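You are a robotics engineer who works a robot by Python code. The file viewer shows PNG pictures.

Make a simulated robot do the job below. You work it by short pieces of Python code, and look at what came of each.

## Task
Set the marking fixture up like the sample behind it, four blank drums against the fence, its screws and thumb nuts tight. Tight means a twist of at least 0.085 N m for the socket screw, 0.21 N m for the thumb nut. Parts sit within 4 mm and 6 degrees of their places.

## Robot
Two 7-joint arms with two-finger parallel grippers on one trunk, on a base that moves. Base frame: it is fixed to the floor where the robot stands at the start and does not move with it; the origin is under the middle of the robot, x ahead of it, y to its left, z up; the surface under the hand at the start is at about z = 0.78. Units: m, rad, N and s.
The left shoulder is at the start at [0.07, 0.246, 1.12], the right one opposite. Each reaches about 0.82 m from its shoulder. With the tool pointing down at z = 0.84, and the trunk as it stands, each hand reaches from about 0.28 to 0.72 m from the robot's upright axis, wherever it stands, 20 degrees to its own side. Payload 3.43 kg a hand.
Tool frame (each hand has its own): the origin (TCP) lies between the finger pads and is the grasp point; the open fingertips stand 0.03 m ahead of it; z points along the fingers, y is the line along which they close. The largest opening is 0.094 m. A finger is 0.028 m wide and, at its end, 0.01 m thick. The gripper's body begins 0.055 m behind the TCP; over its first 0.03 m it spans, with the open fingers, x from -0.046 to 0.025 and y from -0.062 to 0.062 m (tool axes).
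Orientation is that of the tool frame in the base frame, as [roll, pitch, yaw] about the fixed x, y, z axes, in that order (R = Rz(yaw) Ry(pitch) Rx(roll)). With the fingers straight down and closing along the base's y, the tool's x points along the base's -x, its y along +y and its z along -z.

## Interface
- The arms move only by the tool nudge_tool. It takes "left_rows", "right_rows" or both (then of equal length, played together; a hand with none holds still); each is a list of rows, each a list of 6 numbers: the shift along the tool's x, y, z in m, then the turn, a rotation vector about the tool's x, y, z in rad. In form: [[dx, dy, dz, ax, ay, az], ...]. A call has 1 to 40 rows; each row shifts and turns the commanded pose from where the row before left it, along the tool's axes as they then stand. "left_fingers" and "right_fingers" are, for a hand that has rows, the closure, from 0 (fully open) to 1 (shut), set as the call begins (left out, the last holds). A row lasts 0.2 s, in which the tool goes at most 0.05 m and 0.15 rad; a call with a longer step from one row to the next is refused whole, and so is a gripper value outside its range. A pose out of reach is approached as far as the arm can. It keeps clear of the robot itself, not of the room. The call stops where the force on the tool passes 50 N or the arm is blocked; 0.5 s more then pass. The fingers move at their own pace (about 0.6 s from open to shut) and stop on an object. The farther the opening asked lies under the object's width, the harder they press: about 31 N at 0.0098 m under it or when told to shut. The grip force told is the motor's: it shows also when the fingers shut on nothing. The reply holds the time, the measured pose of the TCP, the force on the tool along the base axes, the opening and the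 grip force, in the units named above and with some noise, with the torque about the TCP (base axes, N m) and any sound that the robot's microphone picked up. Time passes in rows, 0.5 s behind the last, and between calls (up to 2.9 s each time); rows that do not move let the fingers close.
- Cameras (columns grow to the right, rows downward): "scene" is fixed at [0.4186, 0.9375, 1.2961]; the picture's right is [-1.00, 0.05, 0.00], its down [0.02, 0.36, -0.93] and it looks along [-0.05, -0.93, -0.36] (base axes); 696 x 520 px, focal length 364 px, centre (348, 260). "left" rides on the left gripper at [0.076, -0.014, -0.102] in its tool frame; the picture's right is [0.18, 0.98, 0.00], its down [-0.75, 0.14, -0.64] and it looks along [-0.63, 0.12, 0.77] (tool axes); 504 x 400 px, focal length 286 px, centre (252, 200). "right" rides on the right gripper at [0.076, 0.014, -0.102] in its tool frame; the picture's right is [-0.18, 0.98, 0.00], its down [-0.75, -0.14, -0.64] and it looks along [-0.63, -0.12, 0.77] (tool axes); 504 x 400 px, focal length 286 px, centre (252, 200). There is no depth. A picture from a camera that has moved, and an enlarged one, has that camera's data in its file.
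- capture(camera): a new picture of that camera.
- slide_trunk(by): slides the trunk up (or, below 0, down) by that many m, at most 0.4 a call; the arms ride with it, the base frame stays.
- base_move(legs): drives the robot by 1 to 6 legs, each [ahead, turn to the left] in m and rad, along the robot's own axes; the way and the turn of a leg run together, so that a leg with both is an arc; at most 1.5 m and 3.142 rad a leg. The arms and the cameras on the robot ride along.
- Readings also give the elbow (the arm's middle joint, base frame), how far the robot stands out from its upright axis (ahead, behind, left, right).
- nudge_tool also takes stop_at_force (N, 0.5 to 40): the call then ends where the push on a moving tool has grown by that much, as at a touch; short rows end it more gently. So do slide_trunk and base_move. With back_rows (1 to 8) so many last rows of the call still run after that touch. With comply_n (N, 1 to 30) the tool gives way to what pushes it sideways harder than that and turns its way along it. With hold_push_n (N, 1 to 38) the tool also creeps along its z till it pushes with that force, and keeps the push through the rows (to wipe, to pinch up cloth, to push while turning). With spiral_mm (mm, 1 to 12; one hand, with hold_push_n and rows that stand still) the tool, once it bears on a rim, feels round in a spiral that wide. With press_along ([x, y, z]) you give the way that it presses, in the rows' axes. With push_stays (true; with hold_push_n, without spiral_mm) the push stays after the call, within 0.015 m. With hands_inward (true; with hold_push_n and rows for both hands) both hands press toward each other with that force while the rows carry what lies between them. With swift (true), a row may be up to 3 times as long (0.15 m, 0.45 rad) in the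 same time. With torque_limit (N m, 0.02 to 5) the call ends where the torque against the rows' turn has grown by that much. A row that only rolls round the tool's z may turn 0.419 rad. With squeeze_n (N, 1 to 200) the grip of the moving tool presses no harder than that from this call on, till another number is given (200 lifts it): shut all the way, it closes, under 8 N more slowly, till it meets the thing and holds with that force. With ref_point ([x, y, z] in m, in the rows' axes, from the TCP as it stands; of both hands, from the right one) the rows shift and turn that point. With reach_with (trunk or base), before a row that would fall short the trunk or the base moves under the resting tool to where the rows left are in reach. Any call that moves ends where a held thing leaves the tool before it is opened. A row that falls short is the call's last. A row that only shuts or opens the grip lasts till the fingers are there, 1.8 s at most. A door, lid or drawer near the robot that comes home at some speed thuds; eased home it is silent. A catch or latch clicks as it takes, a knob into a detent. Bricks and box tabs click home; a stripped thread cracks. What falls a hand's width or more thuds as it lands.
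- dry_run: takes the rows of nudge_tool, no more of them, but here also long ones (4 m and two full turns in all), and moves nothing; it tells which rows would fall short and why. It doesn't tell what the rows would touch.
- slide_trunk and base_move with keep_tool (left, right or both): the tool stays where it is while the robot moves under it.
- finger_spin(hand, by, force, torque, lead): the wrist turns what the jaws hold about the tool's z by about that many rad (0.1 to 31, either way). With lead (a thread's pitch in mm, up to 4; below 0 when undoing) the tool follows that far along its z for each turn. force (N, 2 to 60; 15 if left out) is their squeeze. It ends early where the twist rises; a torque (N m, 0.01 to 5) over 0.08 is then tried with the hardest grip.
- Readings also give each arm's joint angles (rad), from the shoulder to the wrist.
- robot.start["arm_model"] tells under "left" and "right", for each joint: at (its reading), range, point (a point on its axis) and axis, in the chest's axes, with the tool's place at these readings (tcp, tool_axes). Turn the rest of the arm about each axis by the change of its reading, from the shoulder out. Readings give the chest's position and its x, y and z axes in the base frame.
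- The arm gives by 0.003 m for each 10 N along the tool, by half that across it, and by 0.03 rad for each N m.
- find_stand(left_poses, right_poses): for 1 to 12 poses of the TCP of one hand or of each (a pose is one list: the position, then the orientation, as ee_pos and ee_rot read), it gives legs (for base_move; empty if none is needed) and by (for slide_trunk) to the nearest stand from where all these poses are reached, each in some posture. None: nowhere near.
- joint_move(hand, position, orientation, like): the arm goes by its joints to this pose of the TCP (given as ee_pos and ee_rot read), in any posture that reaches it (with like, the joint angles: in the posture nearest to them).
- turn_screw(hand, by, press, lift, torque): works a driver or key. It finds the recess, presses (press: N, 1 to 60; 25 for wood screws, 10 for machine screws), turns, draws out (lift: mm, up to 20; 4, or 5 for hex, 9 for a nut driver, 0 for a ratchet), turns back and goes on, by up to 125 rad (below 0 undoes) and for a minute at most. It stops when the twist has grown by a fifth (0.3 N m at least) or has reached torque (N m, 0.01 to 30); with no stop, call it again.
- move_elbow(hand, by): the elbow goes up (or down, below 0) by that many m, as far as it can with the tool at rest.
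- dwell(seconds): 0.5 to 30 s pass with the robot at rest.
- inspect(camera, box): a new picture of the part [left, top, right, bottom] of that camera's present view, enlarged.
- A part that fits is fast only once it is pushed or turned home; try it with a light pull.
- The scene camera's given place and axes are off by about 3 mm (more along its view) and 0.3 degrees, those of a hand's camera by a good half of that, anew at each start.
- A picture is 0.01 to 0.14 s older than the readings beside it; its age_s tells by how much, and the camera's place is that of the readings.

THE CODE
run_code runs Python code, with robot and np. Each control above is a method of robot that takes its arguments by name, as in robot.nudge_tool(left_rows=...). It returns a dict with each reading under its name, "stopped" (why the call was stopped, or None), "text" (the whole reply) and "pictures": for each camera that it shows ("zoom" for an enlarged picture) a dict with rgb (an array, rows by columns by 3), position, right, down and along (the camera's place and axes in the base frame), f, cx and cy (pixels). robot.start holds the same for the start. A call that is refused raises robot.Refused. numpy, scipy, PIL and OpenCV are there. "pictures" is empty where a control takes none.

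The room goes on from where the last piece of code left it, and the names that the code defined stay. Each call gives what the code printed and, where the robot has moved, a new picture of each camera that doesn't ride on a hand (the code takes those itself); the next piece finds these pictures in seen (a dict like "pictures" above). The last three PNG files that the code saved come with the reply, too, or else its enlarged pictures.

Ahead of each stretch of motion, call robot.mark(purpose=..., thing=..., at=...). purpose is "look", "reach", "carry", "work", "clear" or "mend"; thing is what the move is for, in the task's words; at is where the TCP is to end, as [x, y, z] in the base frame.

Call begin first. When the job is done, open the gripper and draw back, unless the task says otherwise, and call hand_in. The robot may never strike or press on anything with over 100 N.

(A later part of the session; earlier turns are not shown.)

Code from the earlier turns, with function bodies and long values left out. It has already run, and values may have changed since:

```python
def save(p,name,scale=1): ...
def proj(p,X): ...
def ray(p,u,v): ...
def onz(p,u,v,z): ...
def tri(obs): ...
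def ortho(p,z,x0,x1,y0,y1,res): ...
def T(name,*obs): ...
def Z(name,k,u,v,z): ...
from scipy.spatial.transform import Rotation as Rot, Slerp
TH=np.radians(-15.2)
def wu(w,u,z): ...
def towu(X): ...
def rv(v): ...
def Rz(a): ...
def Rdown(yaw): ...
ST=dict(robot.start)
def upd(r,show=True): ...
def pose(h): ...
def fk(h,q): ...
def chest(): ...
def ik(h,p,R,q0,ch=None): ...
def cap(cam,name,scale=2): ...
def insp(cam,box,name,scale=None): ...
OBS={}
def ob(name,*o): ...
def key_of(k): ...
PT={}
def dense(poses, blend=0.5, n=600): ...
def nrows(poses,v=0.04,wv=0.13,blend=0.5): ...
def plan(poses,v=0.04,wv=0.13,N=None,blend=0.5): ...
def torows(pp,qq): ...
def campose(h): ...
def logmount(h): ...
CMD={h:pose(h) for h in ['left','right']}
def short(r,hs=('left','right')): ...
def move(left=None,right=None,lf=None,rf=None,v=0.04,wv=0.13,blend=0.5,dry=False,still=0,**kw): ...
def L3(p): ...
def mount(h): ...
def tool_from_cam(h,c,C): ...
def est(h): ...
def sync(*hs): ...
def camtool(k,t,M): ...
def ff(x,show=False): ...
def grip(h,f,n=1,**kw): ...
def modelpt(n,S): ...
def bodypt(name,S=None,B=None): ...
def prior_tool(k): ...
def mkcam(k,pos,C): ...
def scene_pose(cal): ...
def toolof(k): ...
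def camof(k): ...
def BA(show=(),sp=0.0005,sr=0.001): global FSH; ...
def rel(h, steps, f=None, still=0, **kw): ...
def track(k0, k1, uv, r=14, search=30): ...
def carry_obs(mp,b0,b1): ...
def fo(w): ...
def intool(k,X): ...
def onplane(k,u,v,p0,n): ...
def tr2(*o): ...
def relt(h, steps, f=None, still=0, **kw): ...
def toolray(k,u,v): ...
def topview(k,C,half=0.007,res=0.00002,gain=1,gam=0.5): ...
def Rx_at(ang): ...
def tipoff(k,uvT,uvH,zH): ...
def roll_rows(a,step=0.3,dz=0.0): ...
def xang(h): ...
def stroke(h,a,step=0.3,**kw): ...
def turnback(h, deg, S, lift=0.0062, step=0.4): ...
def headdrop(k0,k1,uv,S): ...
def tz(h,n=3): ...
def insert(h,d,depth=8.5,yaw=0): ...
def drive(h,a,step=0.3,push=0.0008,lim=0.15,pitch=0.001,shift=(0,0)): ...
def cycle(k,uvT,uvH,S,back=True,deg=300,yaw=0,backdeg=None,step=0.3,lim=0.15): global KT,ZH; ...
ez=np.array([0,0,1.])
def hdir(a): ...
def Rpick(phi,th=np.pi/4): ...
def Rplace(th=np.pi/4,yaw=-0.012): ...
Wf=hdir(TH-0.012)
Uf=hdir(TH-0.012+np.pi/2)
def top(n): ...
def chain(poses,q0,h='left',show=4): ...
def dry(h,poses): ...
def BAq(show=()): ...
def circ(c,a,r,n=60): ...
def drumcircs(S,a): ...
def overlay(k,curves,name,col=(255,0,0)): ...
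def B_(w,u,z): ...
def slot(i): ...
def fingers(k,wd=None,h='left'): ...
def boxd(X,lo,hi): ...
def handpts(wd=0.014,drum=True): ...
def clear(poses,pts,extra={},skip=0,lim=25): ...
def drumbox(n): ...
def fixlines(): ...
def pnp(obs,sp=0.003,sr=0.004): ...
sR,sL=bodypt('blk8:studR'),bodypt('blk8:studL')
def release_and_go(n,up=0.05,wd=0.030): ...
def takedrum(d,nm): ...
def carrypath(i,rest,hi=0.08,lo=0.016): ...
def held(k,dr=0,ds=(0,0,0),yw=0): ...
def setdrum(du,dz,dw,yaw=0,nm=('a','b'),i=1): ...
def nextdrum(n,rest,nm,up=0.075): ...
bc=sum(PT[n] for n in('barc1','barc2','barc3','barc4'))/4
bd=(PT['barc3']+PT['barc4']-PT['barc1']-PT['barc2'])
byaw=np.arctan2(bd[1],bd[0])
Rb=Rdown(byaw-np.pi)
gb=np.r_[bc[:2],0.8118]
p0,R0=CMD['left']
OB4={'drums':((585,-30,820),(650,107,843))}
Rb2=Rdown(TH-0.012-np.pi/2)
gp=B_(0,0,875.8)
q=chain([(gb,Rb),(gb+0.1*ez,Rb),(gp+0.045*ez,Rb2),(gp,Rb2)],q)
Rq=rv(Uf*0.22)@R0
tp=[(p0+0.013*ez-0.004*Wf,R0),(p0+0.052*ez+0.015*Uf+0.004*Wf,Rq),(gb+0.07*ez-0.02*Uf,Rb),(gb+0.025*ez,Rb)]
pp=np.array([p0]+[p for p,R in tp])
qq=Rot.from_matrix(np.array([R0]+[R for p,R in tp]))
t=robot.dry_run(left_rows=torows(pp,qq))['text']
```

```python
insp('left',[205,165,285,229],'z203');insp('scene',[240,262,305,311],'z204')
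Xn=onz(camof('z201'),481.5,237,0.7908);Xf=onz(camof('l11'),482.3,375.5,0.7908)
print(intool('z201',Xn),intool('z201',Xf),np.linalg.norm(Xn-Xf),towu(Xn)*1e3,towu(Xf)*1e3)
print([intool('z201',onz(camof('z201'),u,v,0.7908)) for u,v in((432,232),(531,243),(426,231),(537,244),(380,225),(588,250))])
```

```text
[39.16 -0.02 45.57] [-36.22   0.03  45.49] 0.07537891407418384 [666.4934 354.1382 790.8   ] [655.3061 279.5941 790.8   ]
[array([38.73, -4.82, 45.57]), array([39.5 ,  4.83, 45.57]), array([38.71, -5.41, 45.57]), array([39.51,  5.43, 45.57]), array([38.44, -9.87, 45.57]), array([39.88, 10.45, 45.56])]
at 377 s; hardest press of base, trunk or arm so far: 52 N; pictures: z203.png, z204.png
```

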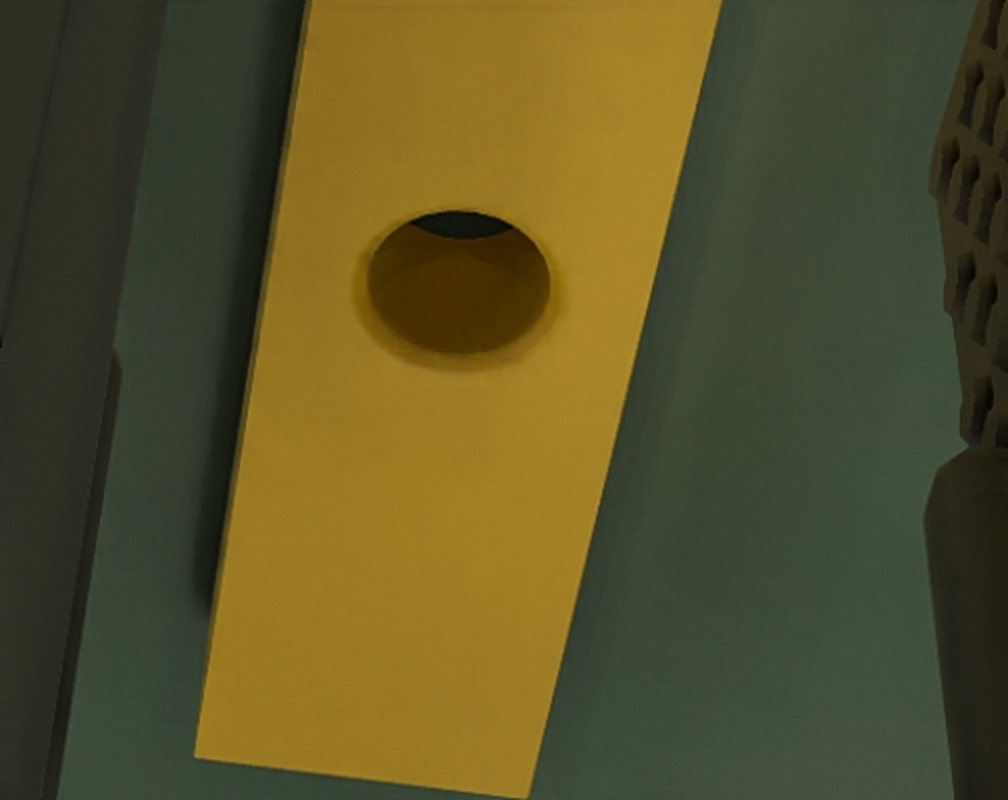

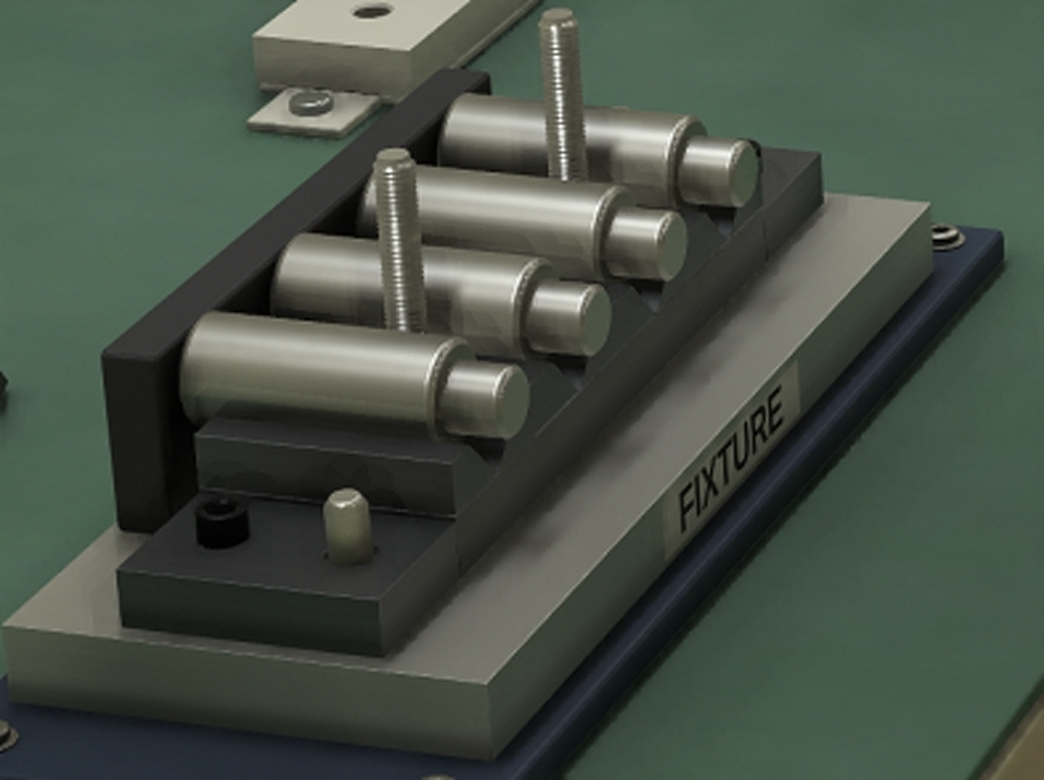

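```python
d=np.array([1.1,0.1,25.0])
r=relt('left',[d*f for f in (0.25,0.35,0.27,0.13)])
r=grip('left',1.0,squeeze_n=200)
cap('left','l12');insp('left',[205,50,325,145],'z205');insp('left',[205,165,285,229],'z206')
```

```text
t 377.9 stopped None
left wuz [661.1 315.1 813.1] dCMD [-0.1 -0.9  0.4] [-0.  0.  0.] F [-0.6 -0.3 -0.6] T [0.01 0.01 0.02] w 0.0362 g 0.1 q [2.196, 0.768, 0.421, 1.885, -1.009, -0.967, -0.724]
  > left joints allow a turn about the tool's z of: [2.443, -5.236]
  > hardest press of base, trunk or arm so far: 52 N
  > stops so far: 1
t 378.5 stopped None
left wuz [662.1 315.7 813. ] dCMD [ 0.8 -0.2  0.3] [-0.  0.  0.] F [ 1.1  0.7 -0.4] T [ 0.03 -0.01  0.04] w 0.0195 g 31.3 q [2.194, 0.766, 0.421, 1.885, -1.011, -0.965, -0.724]
  > left joints allow a turn about the tool's z of: [2.443, -5.236]
  > hardest press of base, trunk or arm so far: 52 N
  > stops so far: 1
at 379 s; hardest press of base, trunk or arm so far: 52 N; pictures: scene, l12.png, z205.png, z206.png
```

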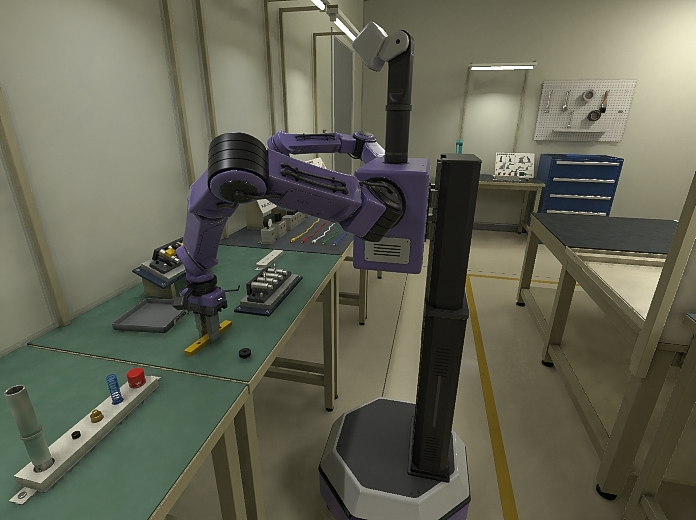

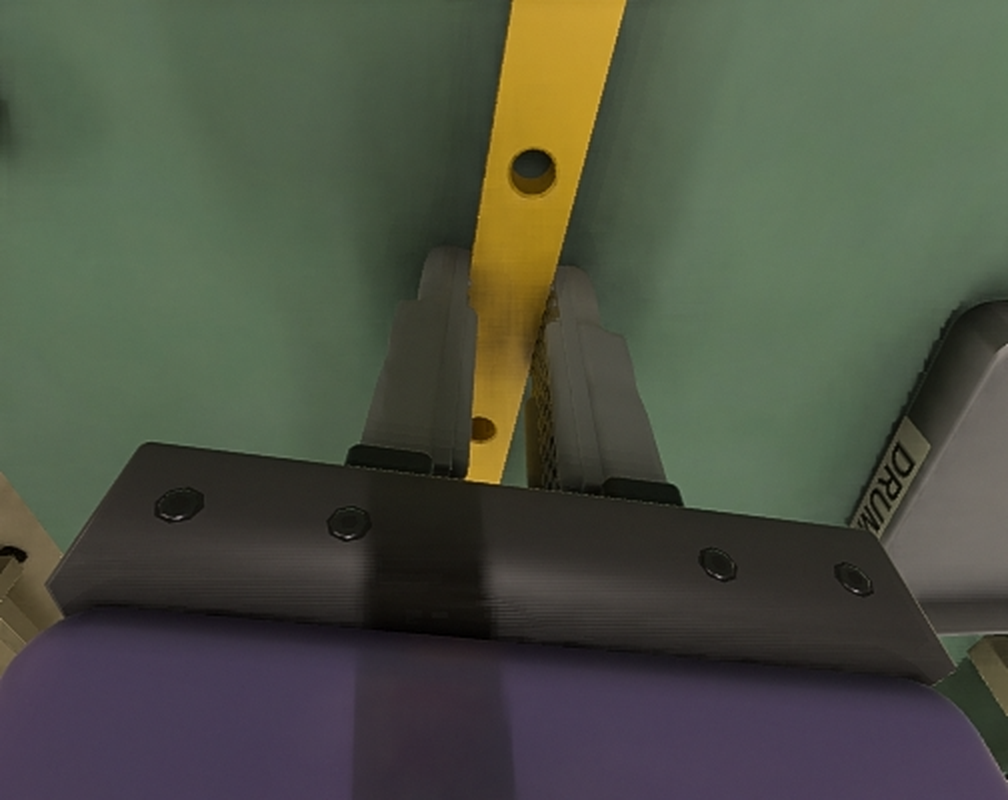

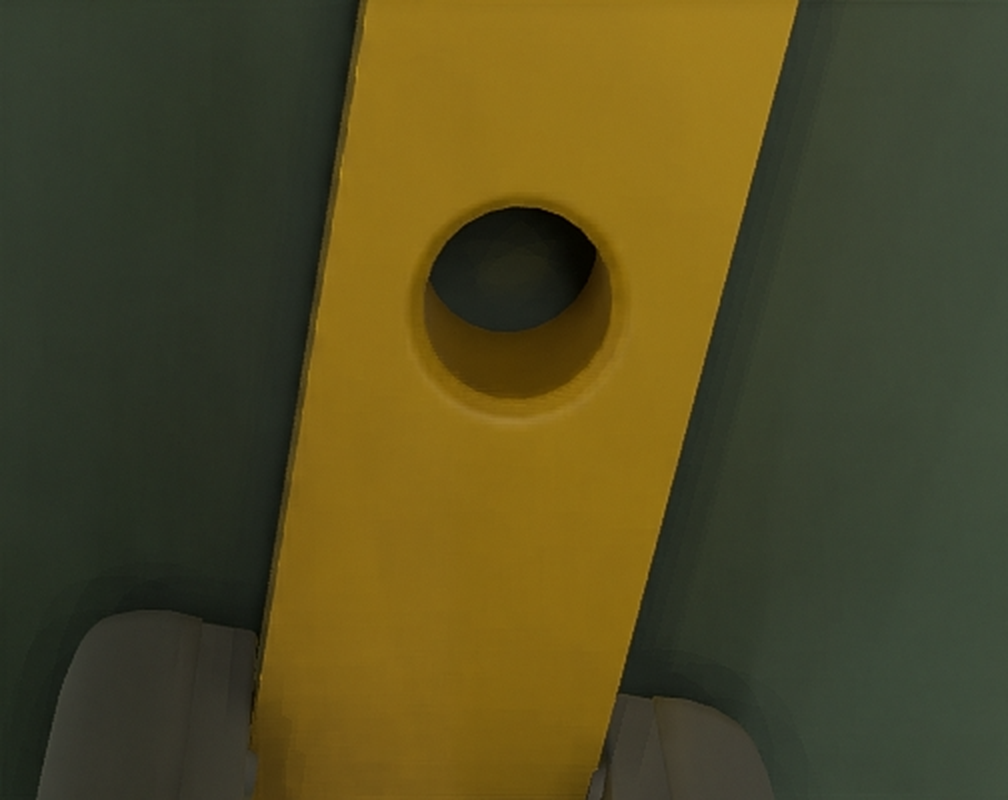

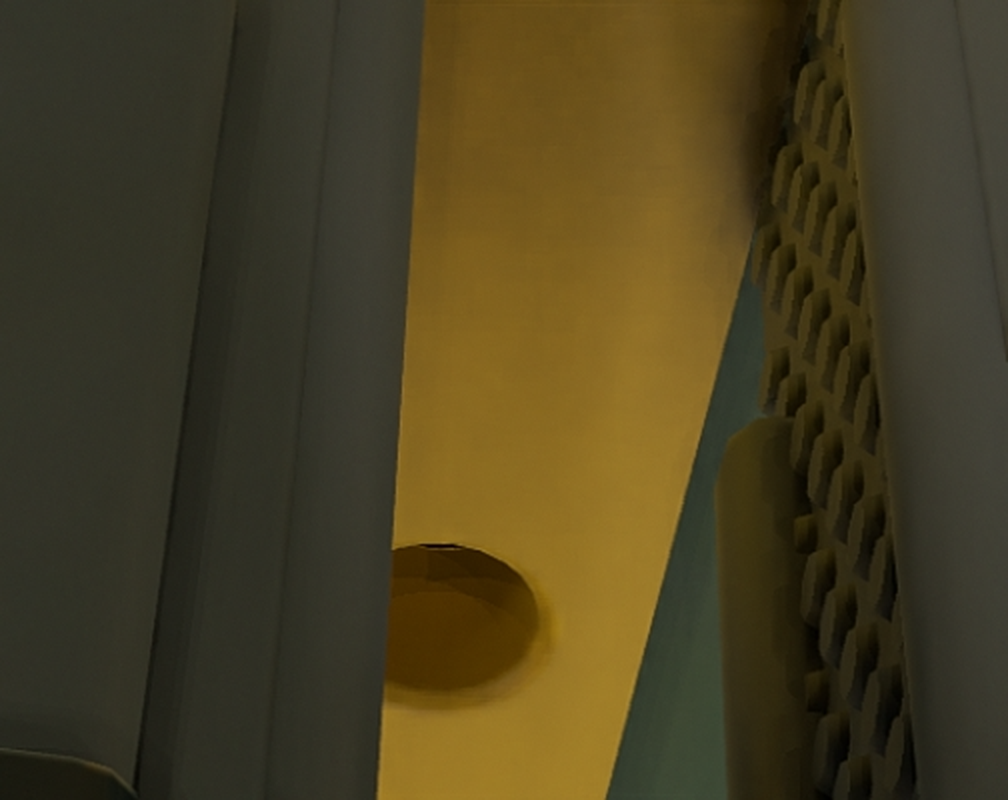

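```python
def tplane(k,u,v,z):
    p,R=toolof(k);return intool(k,onplane(k,u,v,p+R[:,2]*z/1e3,R[:,2]))
for z in (21.5,22,22.5):
    a_,b_=tplane('z205',518,308,z),tplane('z206',436,626,z+0.0);print(z,a_,b_,a_[0]-b_[0])
pts=handpts(0.02,False);pts['bar']=np.array([(x,y,0.034) for x in np.linspace(-.075,.075,16) for y in(-.01,0,.01)])
sync('left');p0,R0=CMD['left']
hov=B_(0,0,870+6+34)+0.0008*Wf+0.0008*Uf
path=[(p0+0.09*ez,R0),(hov+0.022*ez+0.09*Uf,Rb2),(hov+0.018*ez,Rb2),(hov,Rb2)]
clear([CMD['left']]+path,pts,OB4,skip=5)
robot.mark(purpose='carry',thing='clamp bar',at=L3(B_(0,0,876.6)))
r=move(left=path,v=0.035)
cap('left','l13');insp('left',[205,50,325,145],'z207');insp('scene',[238,242,303,291],'z208')
```

```text
21.5 [37.84 -0.17 21.5 ] [-38.26   0.05  21.5 ] 76.1
22 [37.68 -0.12 22.  ] [-38.72   0.1   22.  ] 76.4
22.5 [37.52 -0.06 22.5 ] [-39.19   0.16  22.5 ] 76.71000000000001
{'fing-studL': (np.float64(22.2), 80), 'fing-studR': (np.float64(23.9), 80), 'fing-table': (np.float64(22.9), 5), 'bar-studL': (np.float64(6.0), 80), 'bar-studR': (np.float64(6.0), 80), 'bar-table': (np.float64(18.8), 5)}
t 381.8 stopped None
left wuz [615.4  37.9 909.9] dCMD [-0.5 -1.  -0.1] [ 3.  1. -3.] F [-0.1 -0.2 -0.8] T [ 0.01  0.01 -0.01] w 0.0196 g 31.1 q [2.307, 0.103, 0.803, 1.859, -0.576, -1.033, -0.12]
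  > left joints allow a turn about the tool's z of: [3.84, -1.92]
  > hardest press of base, trunk or arm so far: 52 N
  > stops so far: 1
at 382 s; hardest press of base, trunk or arm so far: 52 N; pictures: scene, l13.png, z207.png, z208.png
```

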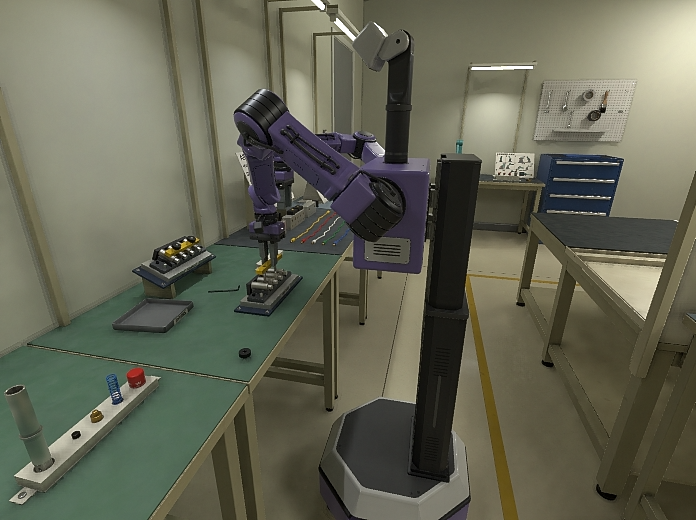

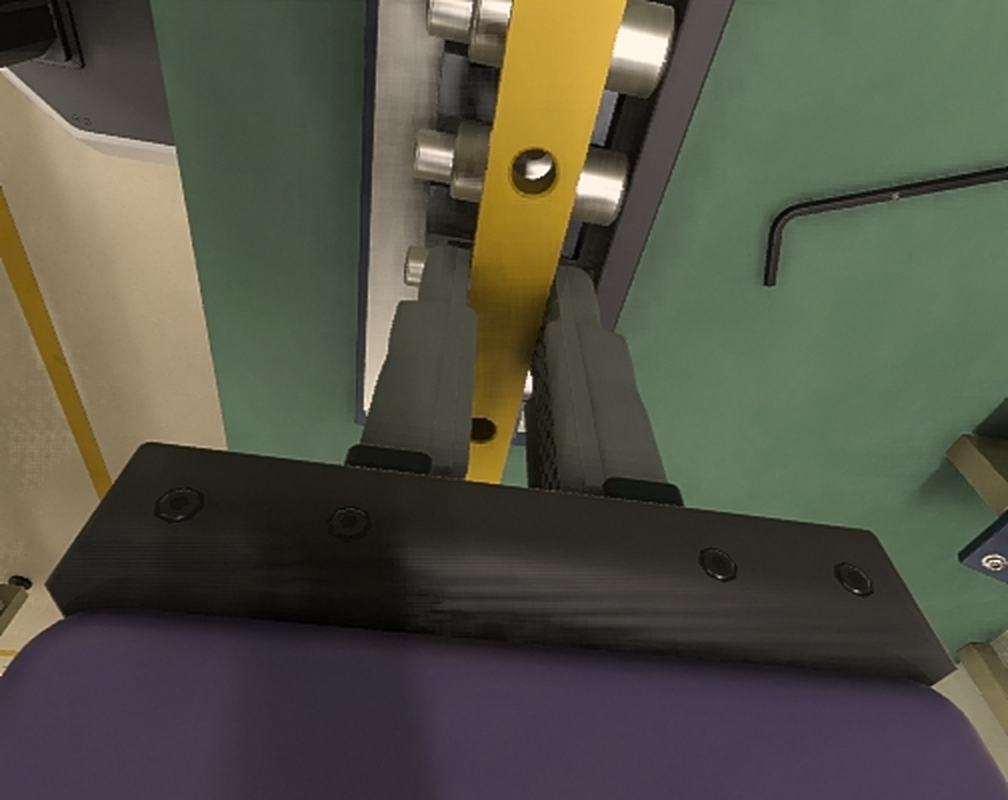

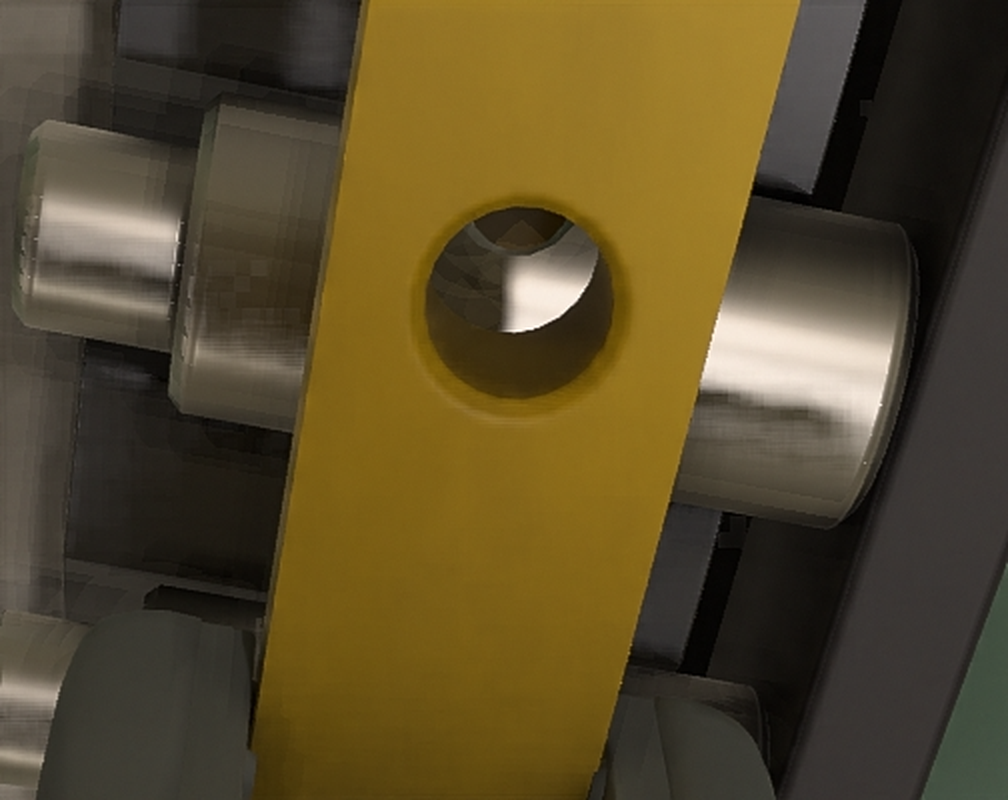

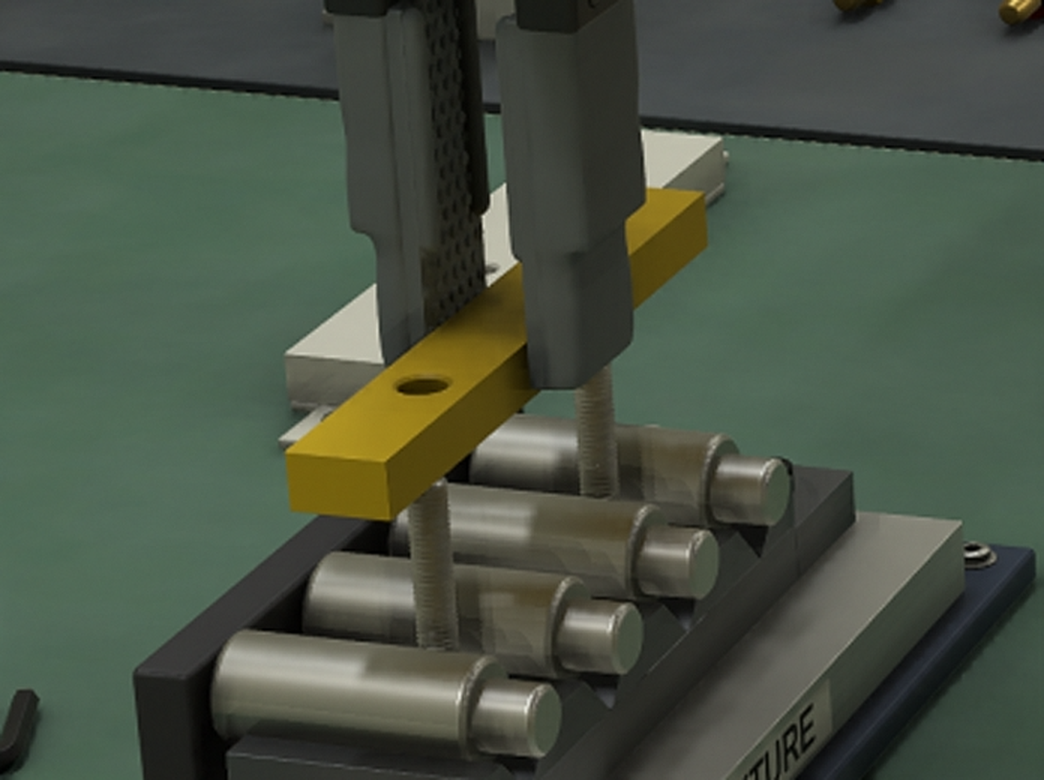

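```python
def barlines(k):
    p,R=toolof(k);T=lambda x:p+R@np.array(x)/1e3;o=[]
    for z in(21.4,33.4):
        o.append([T((x-0.2,y,z)) for x,y in((75,10),(75,-10),(-75,-10),(-75,10),(75,10))])
        for x in(37.8,-38.2): o.append(circ(T((x,-0.05,z)),R[:,2],0.0048))
    return o
def studlines(): return sum([[circ(B_(0,u,870.1),ez,0.0028),circ(B_(0,u,868.8),ez,0.004)] for u in(-38,38)],[])
dl=sum([drumcircs(slot(j)-0.0006*Wf,-Wf) for j in range(4)],[])
overlay('z207',barlines('z207')+studlines()+dl+fixlines()[2:3],'o1');overlay('z208',barlines('z207')+studlines(),'o2');overlay('l13',dl+fixlines()[:3],'o3')
print(intool('z207',sL),intool('z207',sR))
```

```text
[37.39 -0.04 39.93] [-38.68   0.23  39.64]
at 382 s; hardest press of base, trunk or arm so far: 52 N; pictures: o1.png, o2.png, o3.png
```

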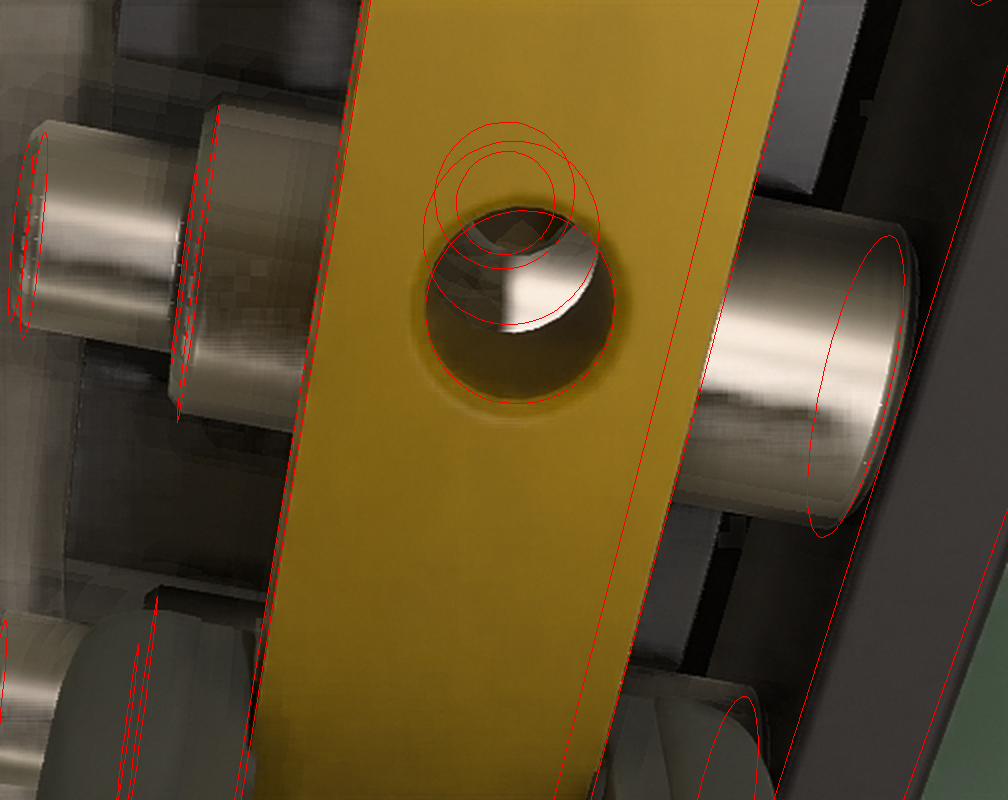

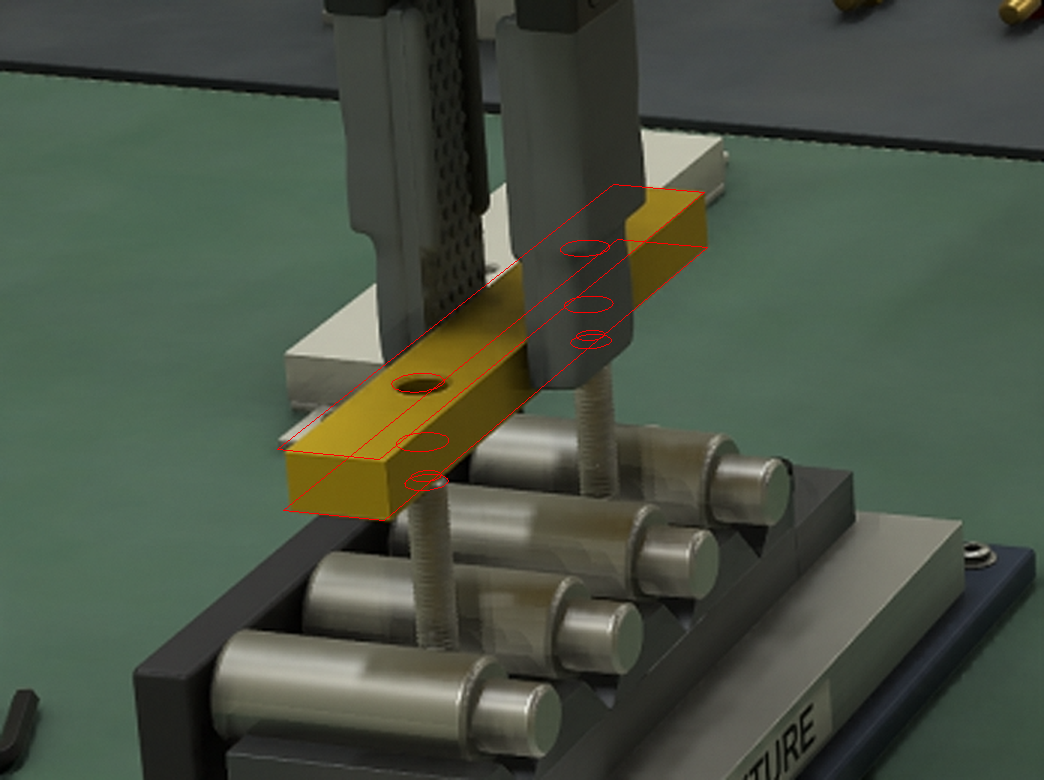

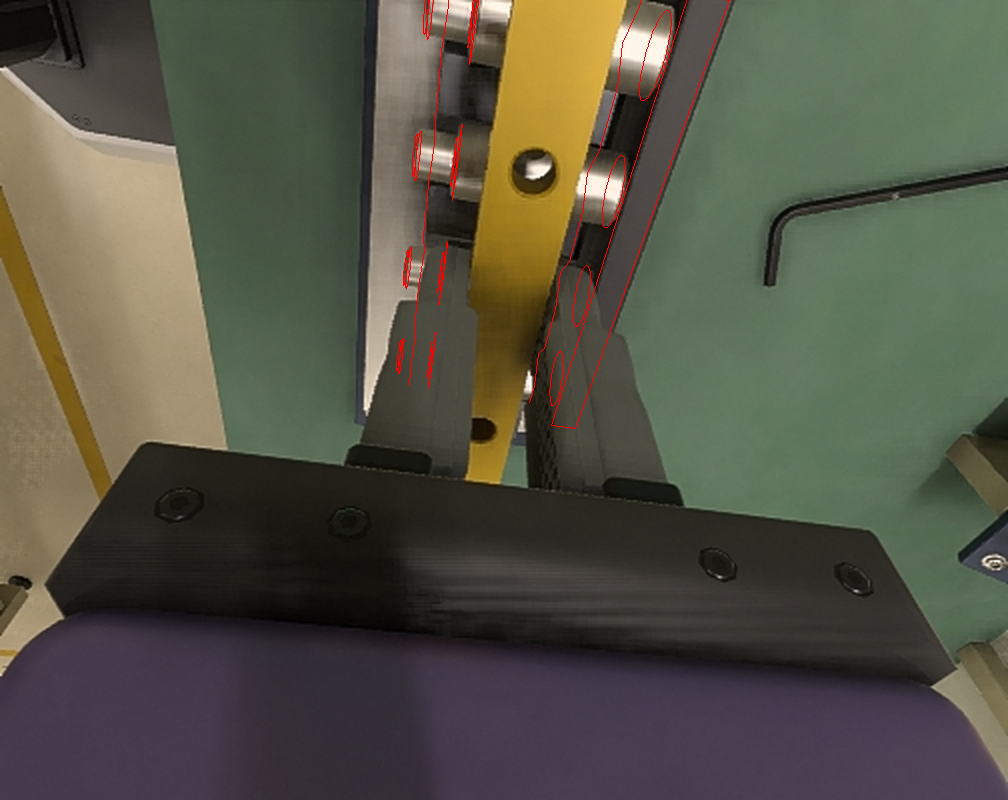

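```python
r=relt('left',[(0.1,0.6,3)]+[(0,0,4.5)]*6+[(0,0,2)]*3,stop_at_force=5)
insp('left',[205,50,325,145],'z209');insp('scene',[238,255,303,304],'z210')
```

```text
t 384.6 stopped stopped in row 10 (left hand): the force on the tool changed by as much as was asked; the commanded pose now lies on the row's line, as far along as the tool got
left wuz [616.   36.6 874.5] dCMD [-0.1 -0.9 -0.1] [ 0.  1. -1.] F [0.5 1.1 0. ] T [ 0.02 -0.01  0.01] w 0.0196 g 31.1 q [2.234, 0.068, 0.768, 1.84, -0.656, -0.962, -0.11]
  > left joints allow a turn about the tool's z of: [3.316, -1.745]
  > hardest press of base, trunk or arm so far: 52 N
  > stops so far: 1
  > stopped in row 10 (left hand): the force on the tool changed by as much as was asked; the commanded pose now lies on the row's line, as far along as the tool got
at 385 s; hardest press of base, trunk or arm so far: 52 N; pictures: scene, z209.png, z210.png
```

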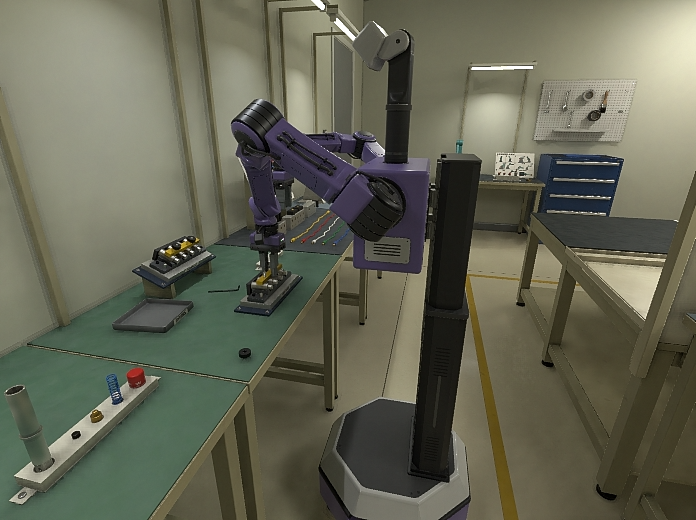

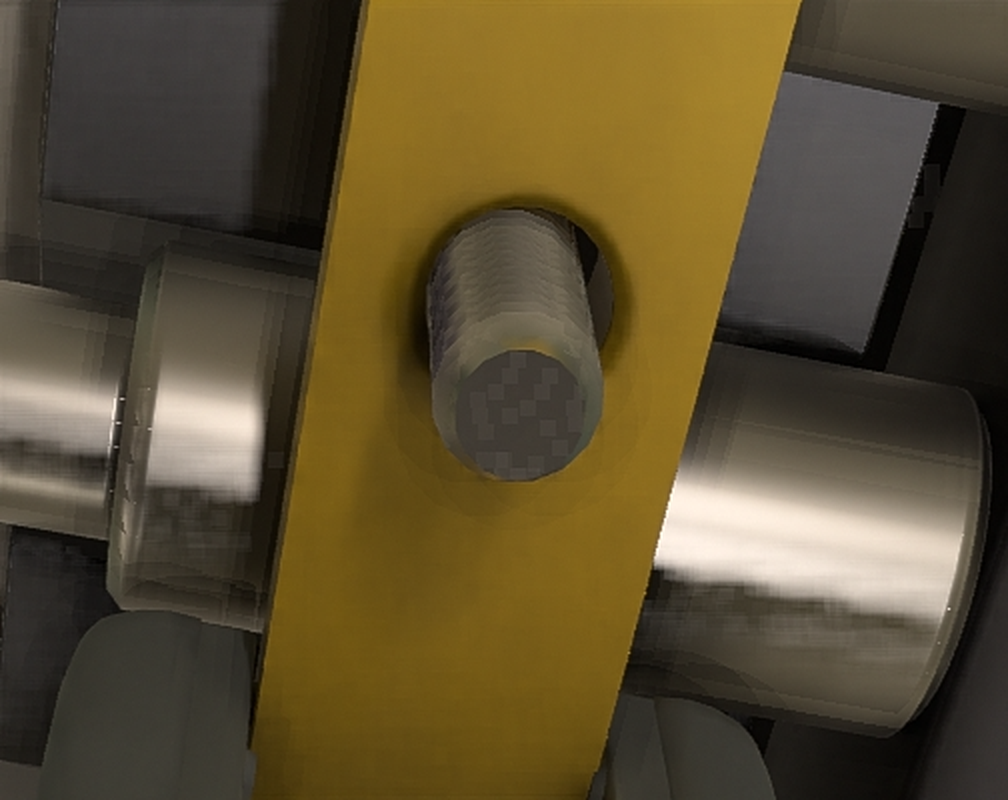

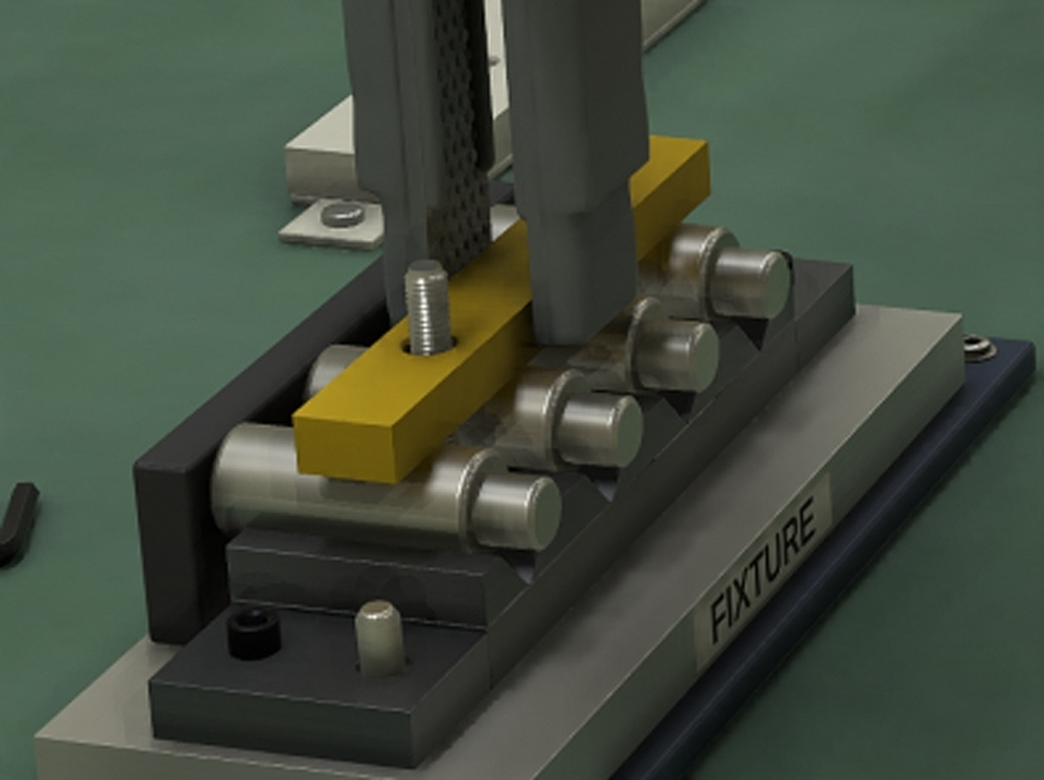

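```python
ob('nut',('z200',805,473),('z202',969,713))
print(OBS['nut'])
N1=PT['nut'].copy();print(towu(N1)*1e3)
def nutcircs(c,a=ez,Rw=0.015,hw=0.0105,Rh=0.009,H=0.016): return [circ(c,a,Rw),circ(c-a*hw,a,Rw),circ(c-a*H,a,Rh),circ(c,a,0.005)]
for z in (0.7935,0.7945,0.7955): print(towu(onz(camof('z200'),805,473,z))*1e3)
N1=onz(camof('z200'),805,473,0.7947)
overlay('z200',nutcircs(N1),'o1')
sync('left');p0,R0=CMD['left'];gn=np.r_[N1[:2],0.7947-0.012+0.03]
tp=[(p0+0.055*ez,R0),(gn+0.1*ez-0.03*Uf,Rb2),(gn+0.028*ez,Rb2)]
clear([CMD['left']]+tp,handpts(0.046,False),dict(bar=((605,-37,841),(626,113,854))),skip=4);dry('left',tp+[(gn,Rb2)])
```

```text
[('z18', 513, 349), ('z9', 642, 258), ('z200', 805, 473), ('z202', 969, 713)]
[540.2981 363.268  794.0877]
[540.7574 362.2934 793.5   ]
[539.9858 363.5972 794.5   ]
[539.2143 364.901  795.5   ]
{'fing-fence': (np.float64(20.7), 4), 'fing-bar': (np.float64(13.6), 4)}
every row is in reach
at 385 s; hardest press of base, trunk or arm so far: 52 N; pictures: scene, o1.png
```

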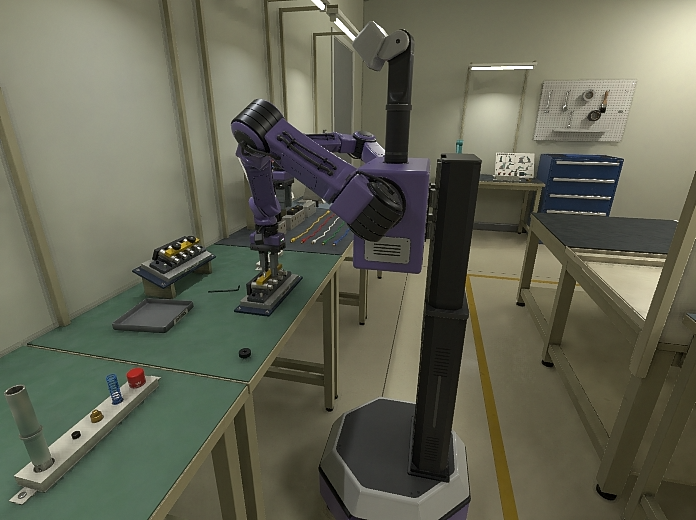

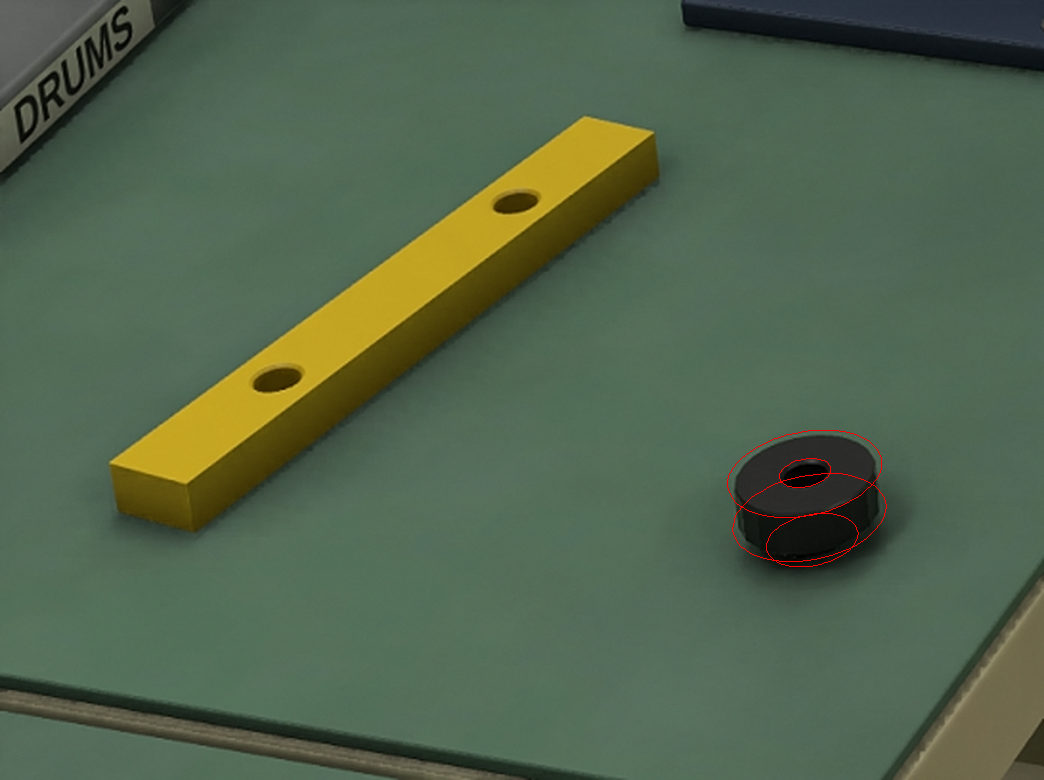

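```python
N1=onz(camof('z200'),805,473,0.7940);gn=np.r_[N1[:2],0.7940-0.0105+0.03]
robot.mark(purpose='clear',thing='clamp bar',at=L3(p0+0.02*ez))
r=rel('left',[(0,0,0),(0,0,0),(0,0,5),(0,0,14)],f=fo(0.044))
p0,R0=CMD['left']
robot.mark(purpose='reach',thing='thumb nut',at=L3(gn))
r=move(left=[(p0+0.045*ez,R0),(gn+0.11*ez-0.03*Uf,Rb2),(gn+0.022*ez,Rb2)])
insp('left',[195,70,325,173],'z211');insp('scene',[222,325,267,365],'z212');insp('scene',[238,255,303,304],'z213')
```

```text
t 386.1 stopped None
left wuz [615.9  37.7 894.8] dCMD [-0.2  0.2  1.2] [ 0. -0. -1.] F [ 0.1 -0.5  0.3] T [0.04 0.01 0.01] w 0.0442 g 0.0 q [2.272, 0.086, 0.789, 1.85, -0.616, -1.0, -0.113]
  > left joints allow a turn about the tool's z of: [3.491, -1.92]
  > hardest press of base, trunk or arm so far: 52 N
  > stops so far: 1
t 389.6 stopped None
left wuz [536.9 362.4 835. ] dCMD [-3.5 -0.5 -0.5] [-4.  5. -1.] F [-0.4  0.5  0.2] T [0.03 0.01 0.02] w 0.0442 g 0.1 q [2.744, 0.834, -0.155, 2.323, -1.166, -0.787, -0.628]
  > left joints allow a turn about the tool's z of: [2.618, -5.76]
  > hardest press of base, trunk or arm so far: 52 N
  > stops so far: 1
at 390 s; hardest press of base, trunk or arm so far: 52 N; pictures: scene, z211.png, z212.png, z213.png
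```

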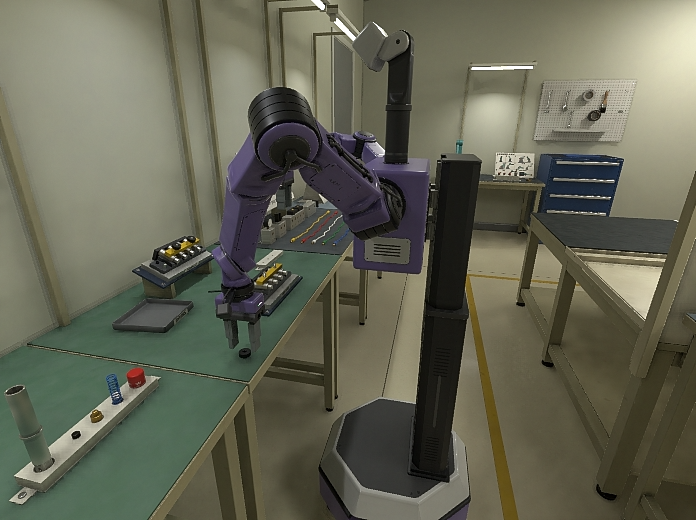

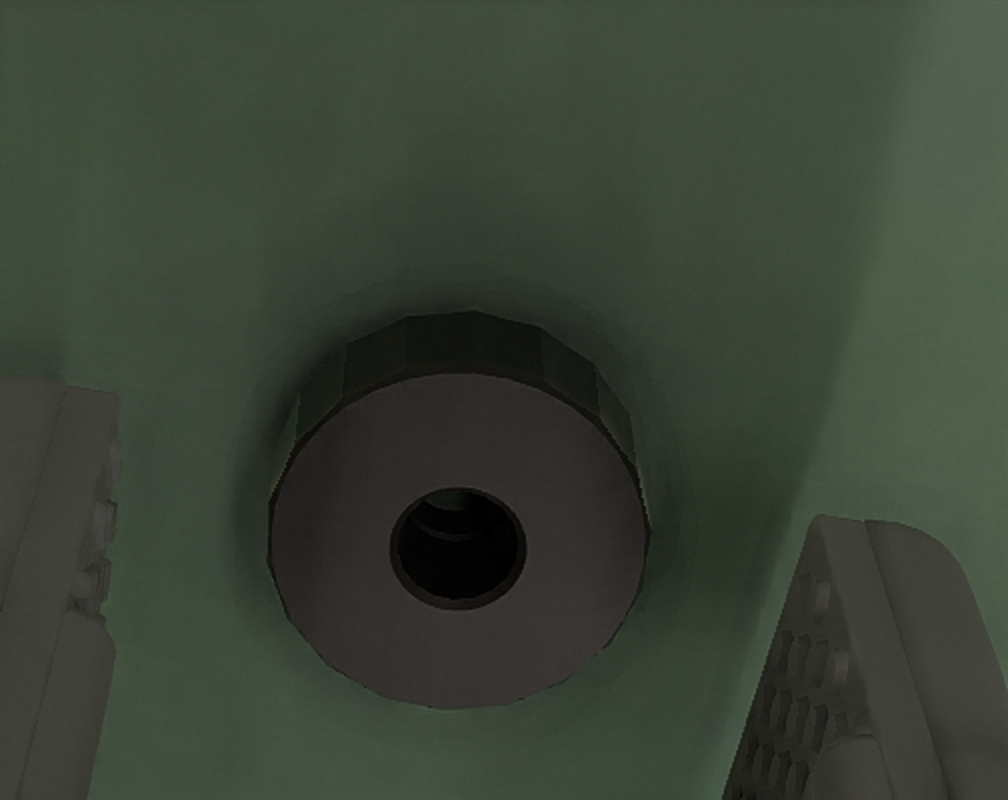

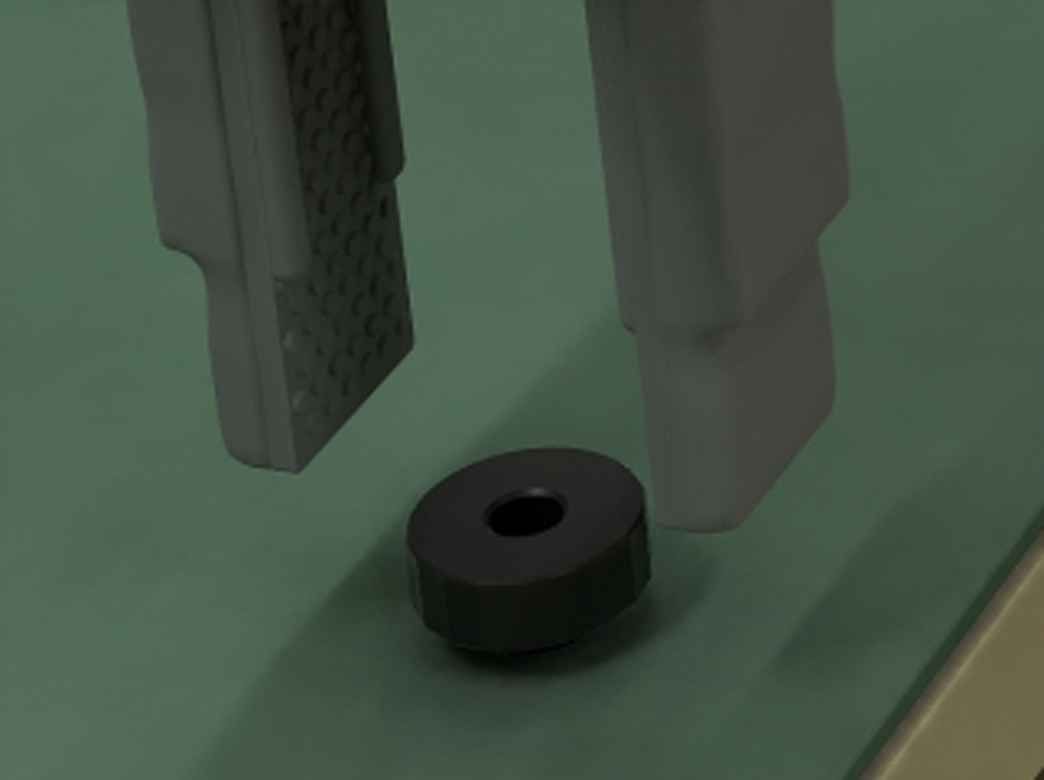

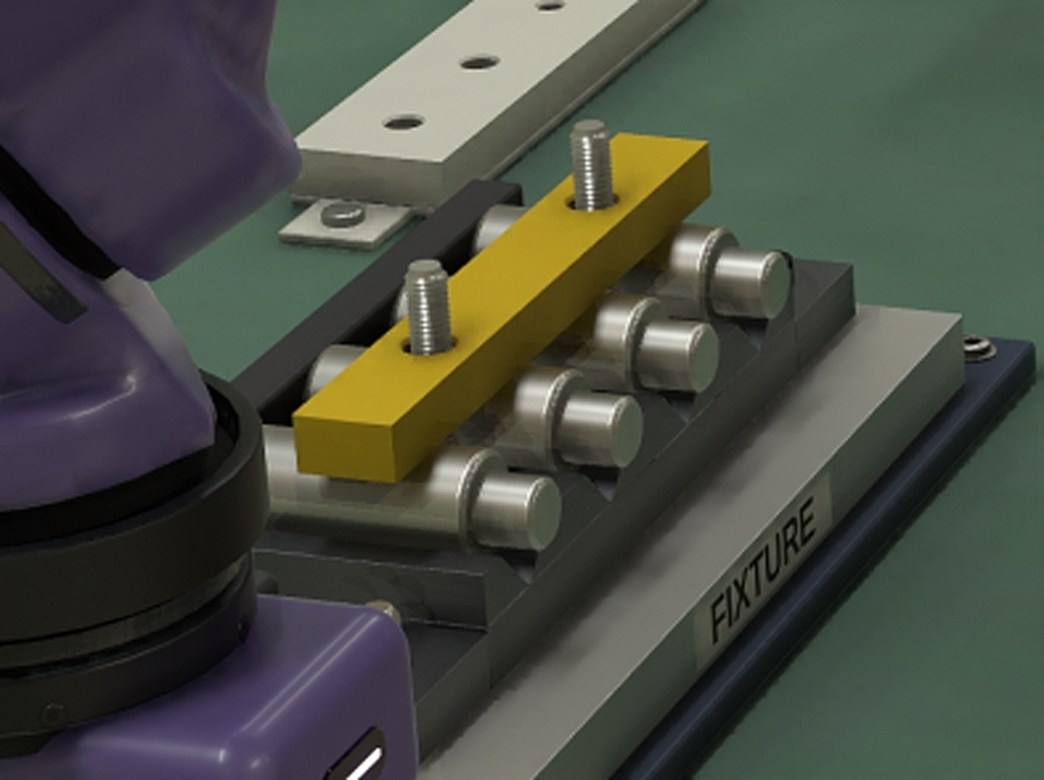

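```python
p,R=toolof('z211')
for x,uv in(((0.014,0.0227,0.03),(298,473)),((-0.014,0.0227,0.03),(414,348)),((0.014,-0.0227,0.03),(657,526))): print(proj(camof('z212'),p+R@np.array(x)).round(1),uv)
X,res=tr2(('z211',458,548),('z212',525,513));print(towu(X)*1e3,res,intool('z211',X))
for z in(40,41,42,43): 
    c=tplane('z211',458,548,z);print(z,c,tplane('z211',268,535,z+0.7)-c,tplane('z211',651,535,z+0.7)-c,tplane('z211',390,548,z)-c)
print(towu(R[:,2]))
```

```text
[309.4 479.3] (298, 473)
[428.3 347.2] (414, 348)
[665.4 531.8] (657, 526)
[538.2925 365.8546 796.3382] [0.0004 0.0004] [ 3.01  1.43 38.5 ]
40 [ 1.92  1.33 40.  ] [ -1.82 -13.52   0.7 ] [ 3.16 13.5   0.7 ] [-0.89 -4.79  0.  ]
41 [ 1.39  1.44 41.  ] [ -1.83 -13.62   0.7 ] [ 3.18 13.59  0.7 ] [-0.89 -4.83  0.  ]
42 [ 0.86  1.55 42.  ] [ -1.84 -13.71   0.7 ] [ 3.21 13.68  0.7 ] [-0.89 -4.86  0.  ]
43 [ 0.33  1.65 43.  ] [ -1.85 -13.8    0.7 ] [ 3.24 13.78  0.7 ] [-0.9  -4.89  0.  ]
[-0.0048 -0.004  -1.    ]
at 390 s; hardest press of base, trunk or arm so far: 52 N; pictures: none, as the robot has not moved
```

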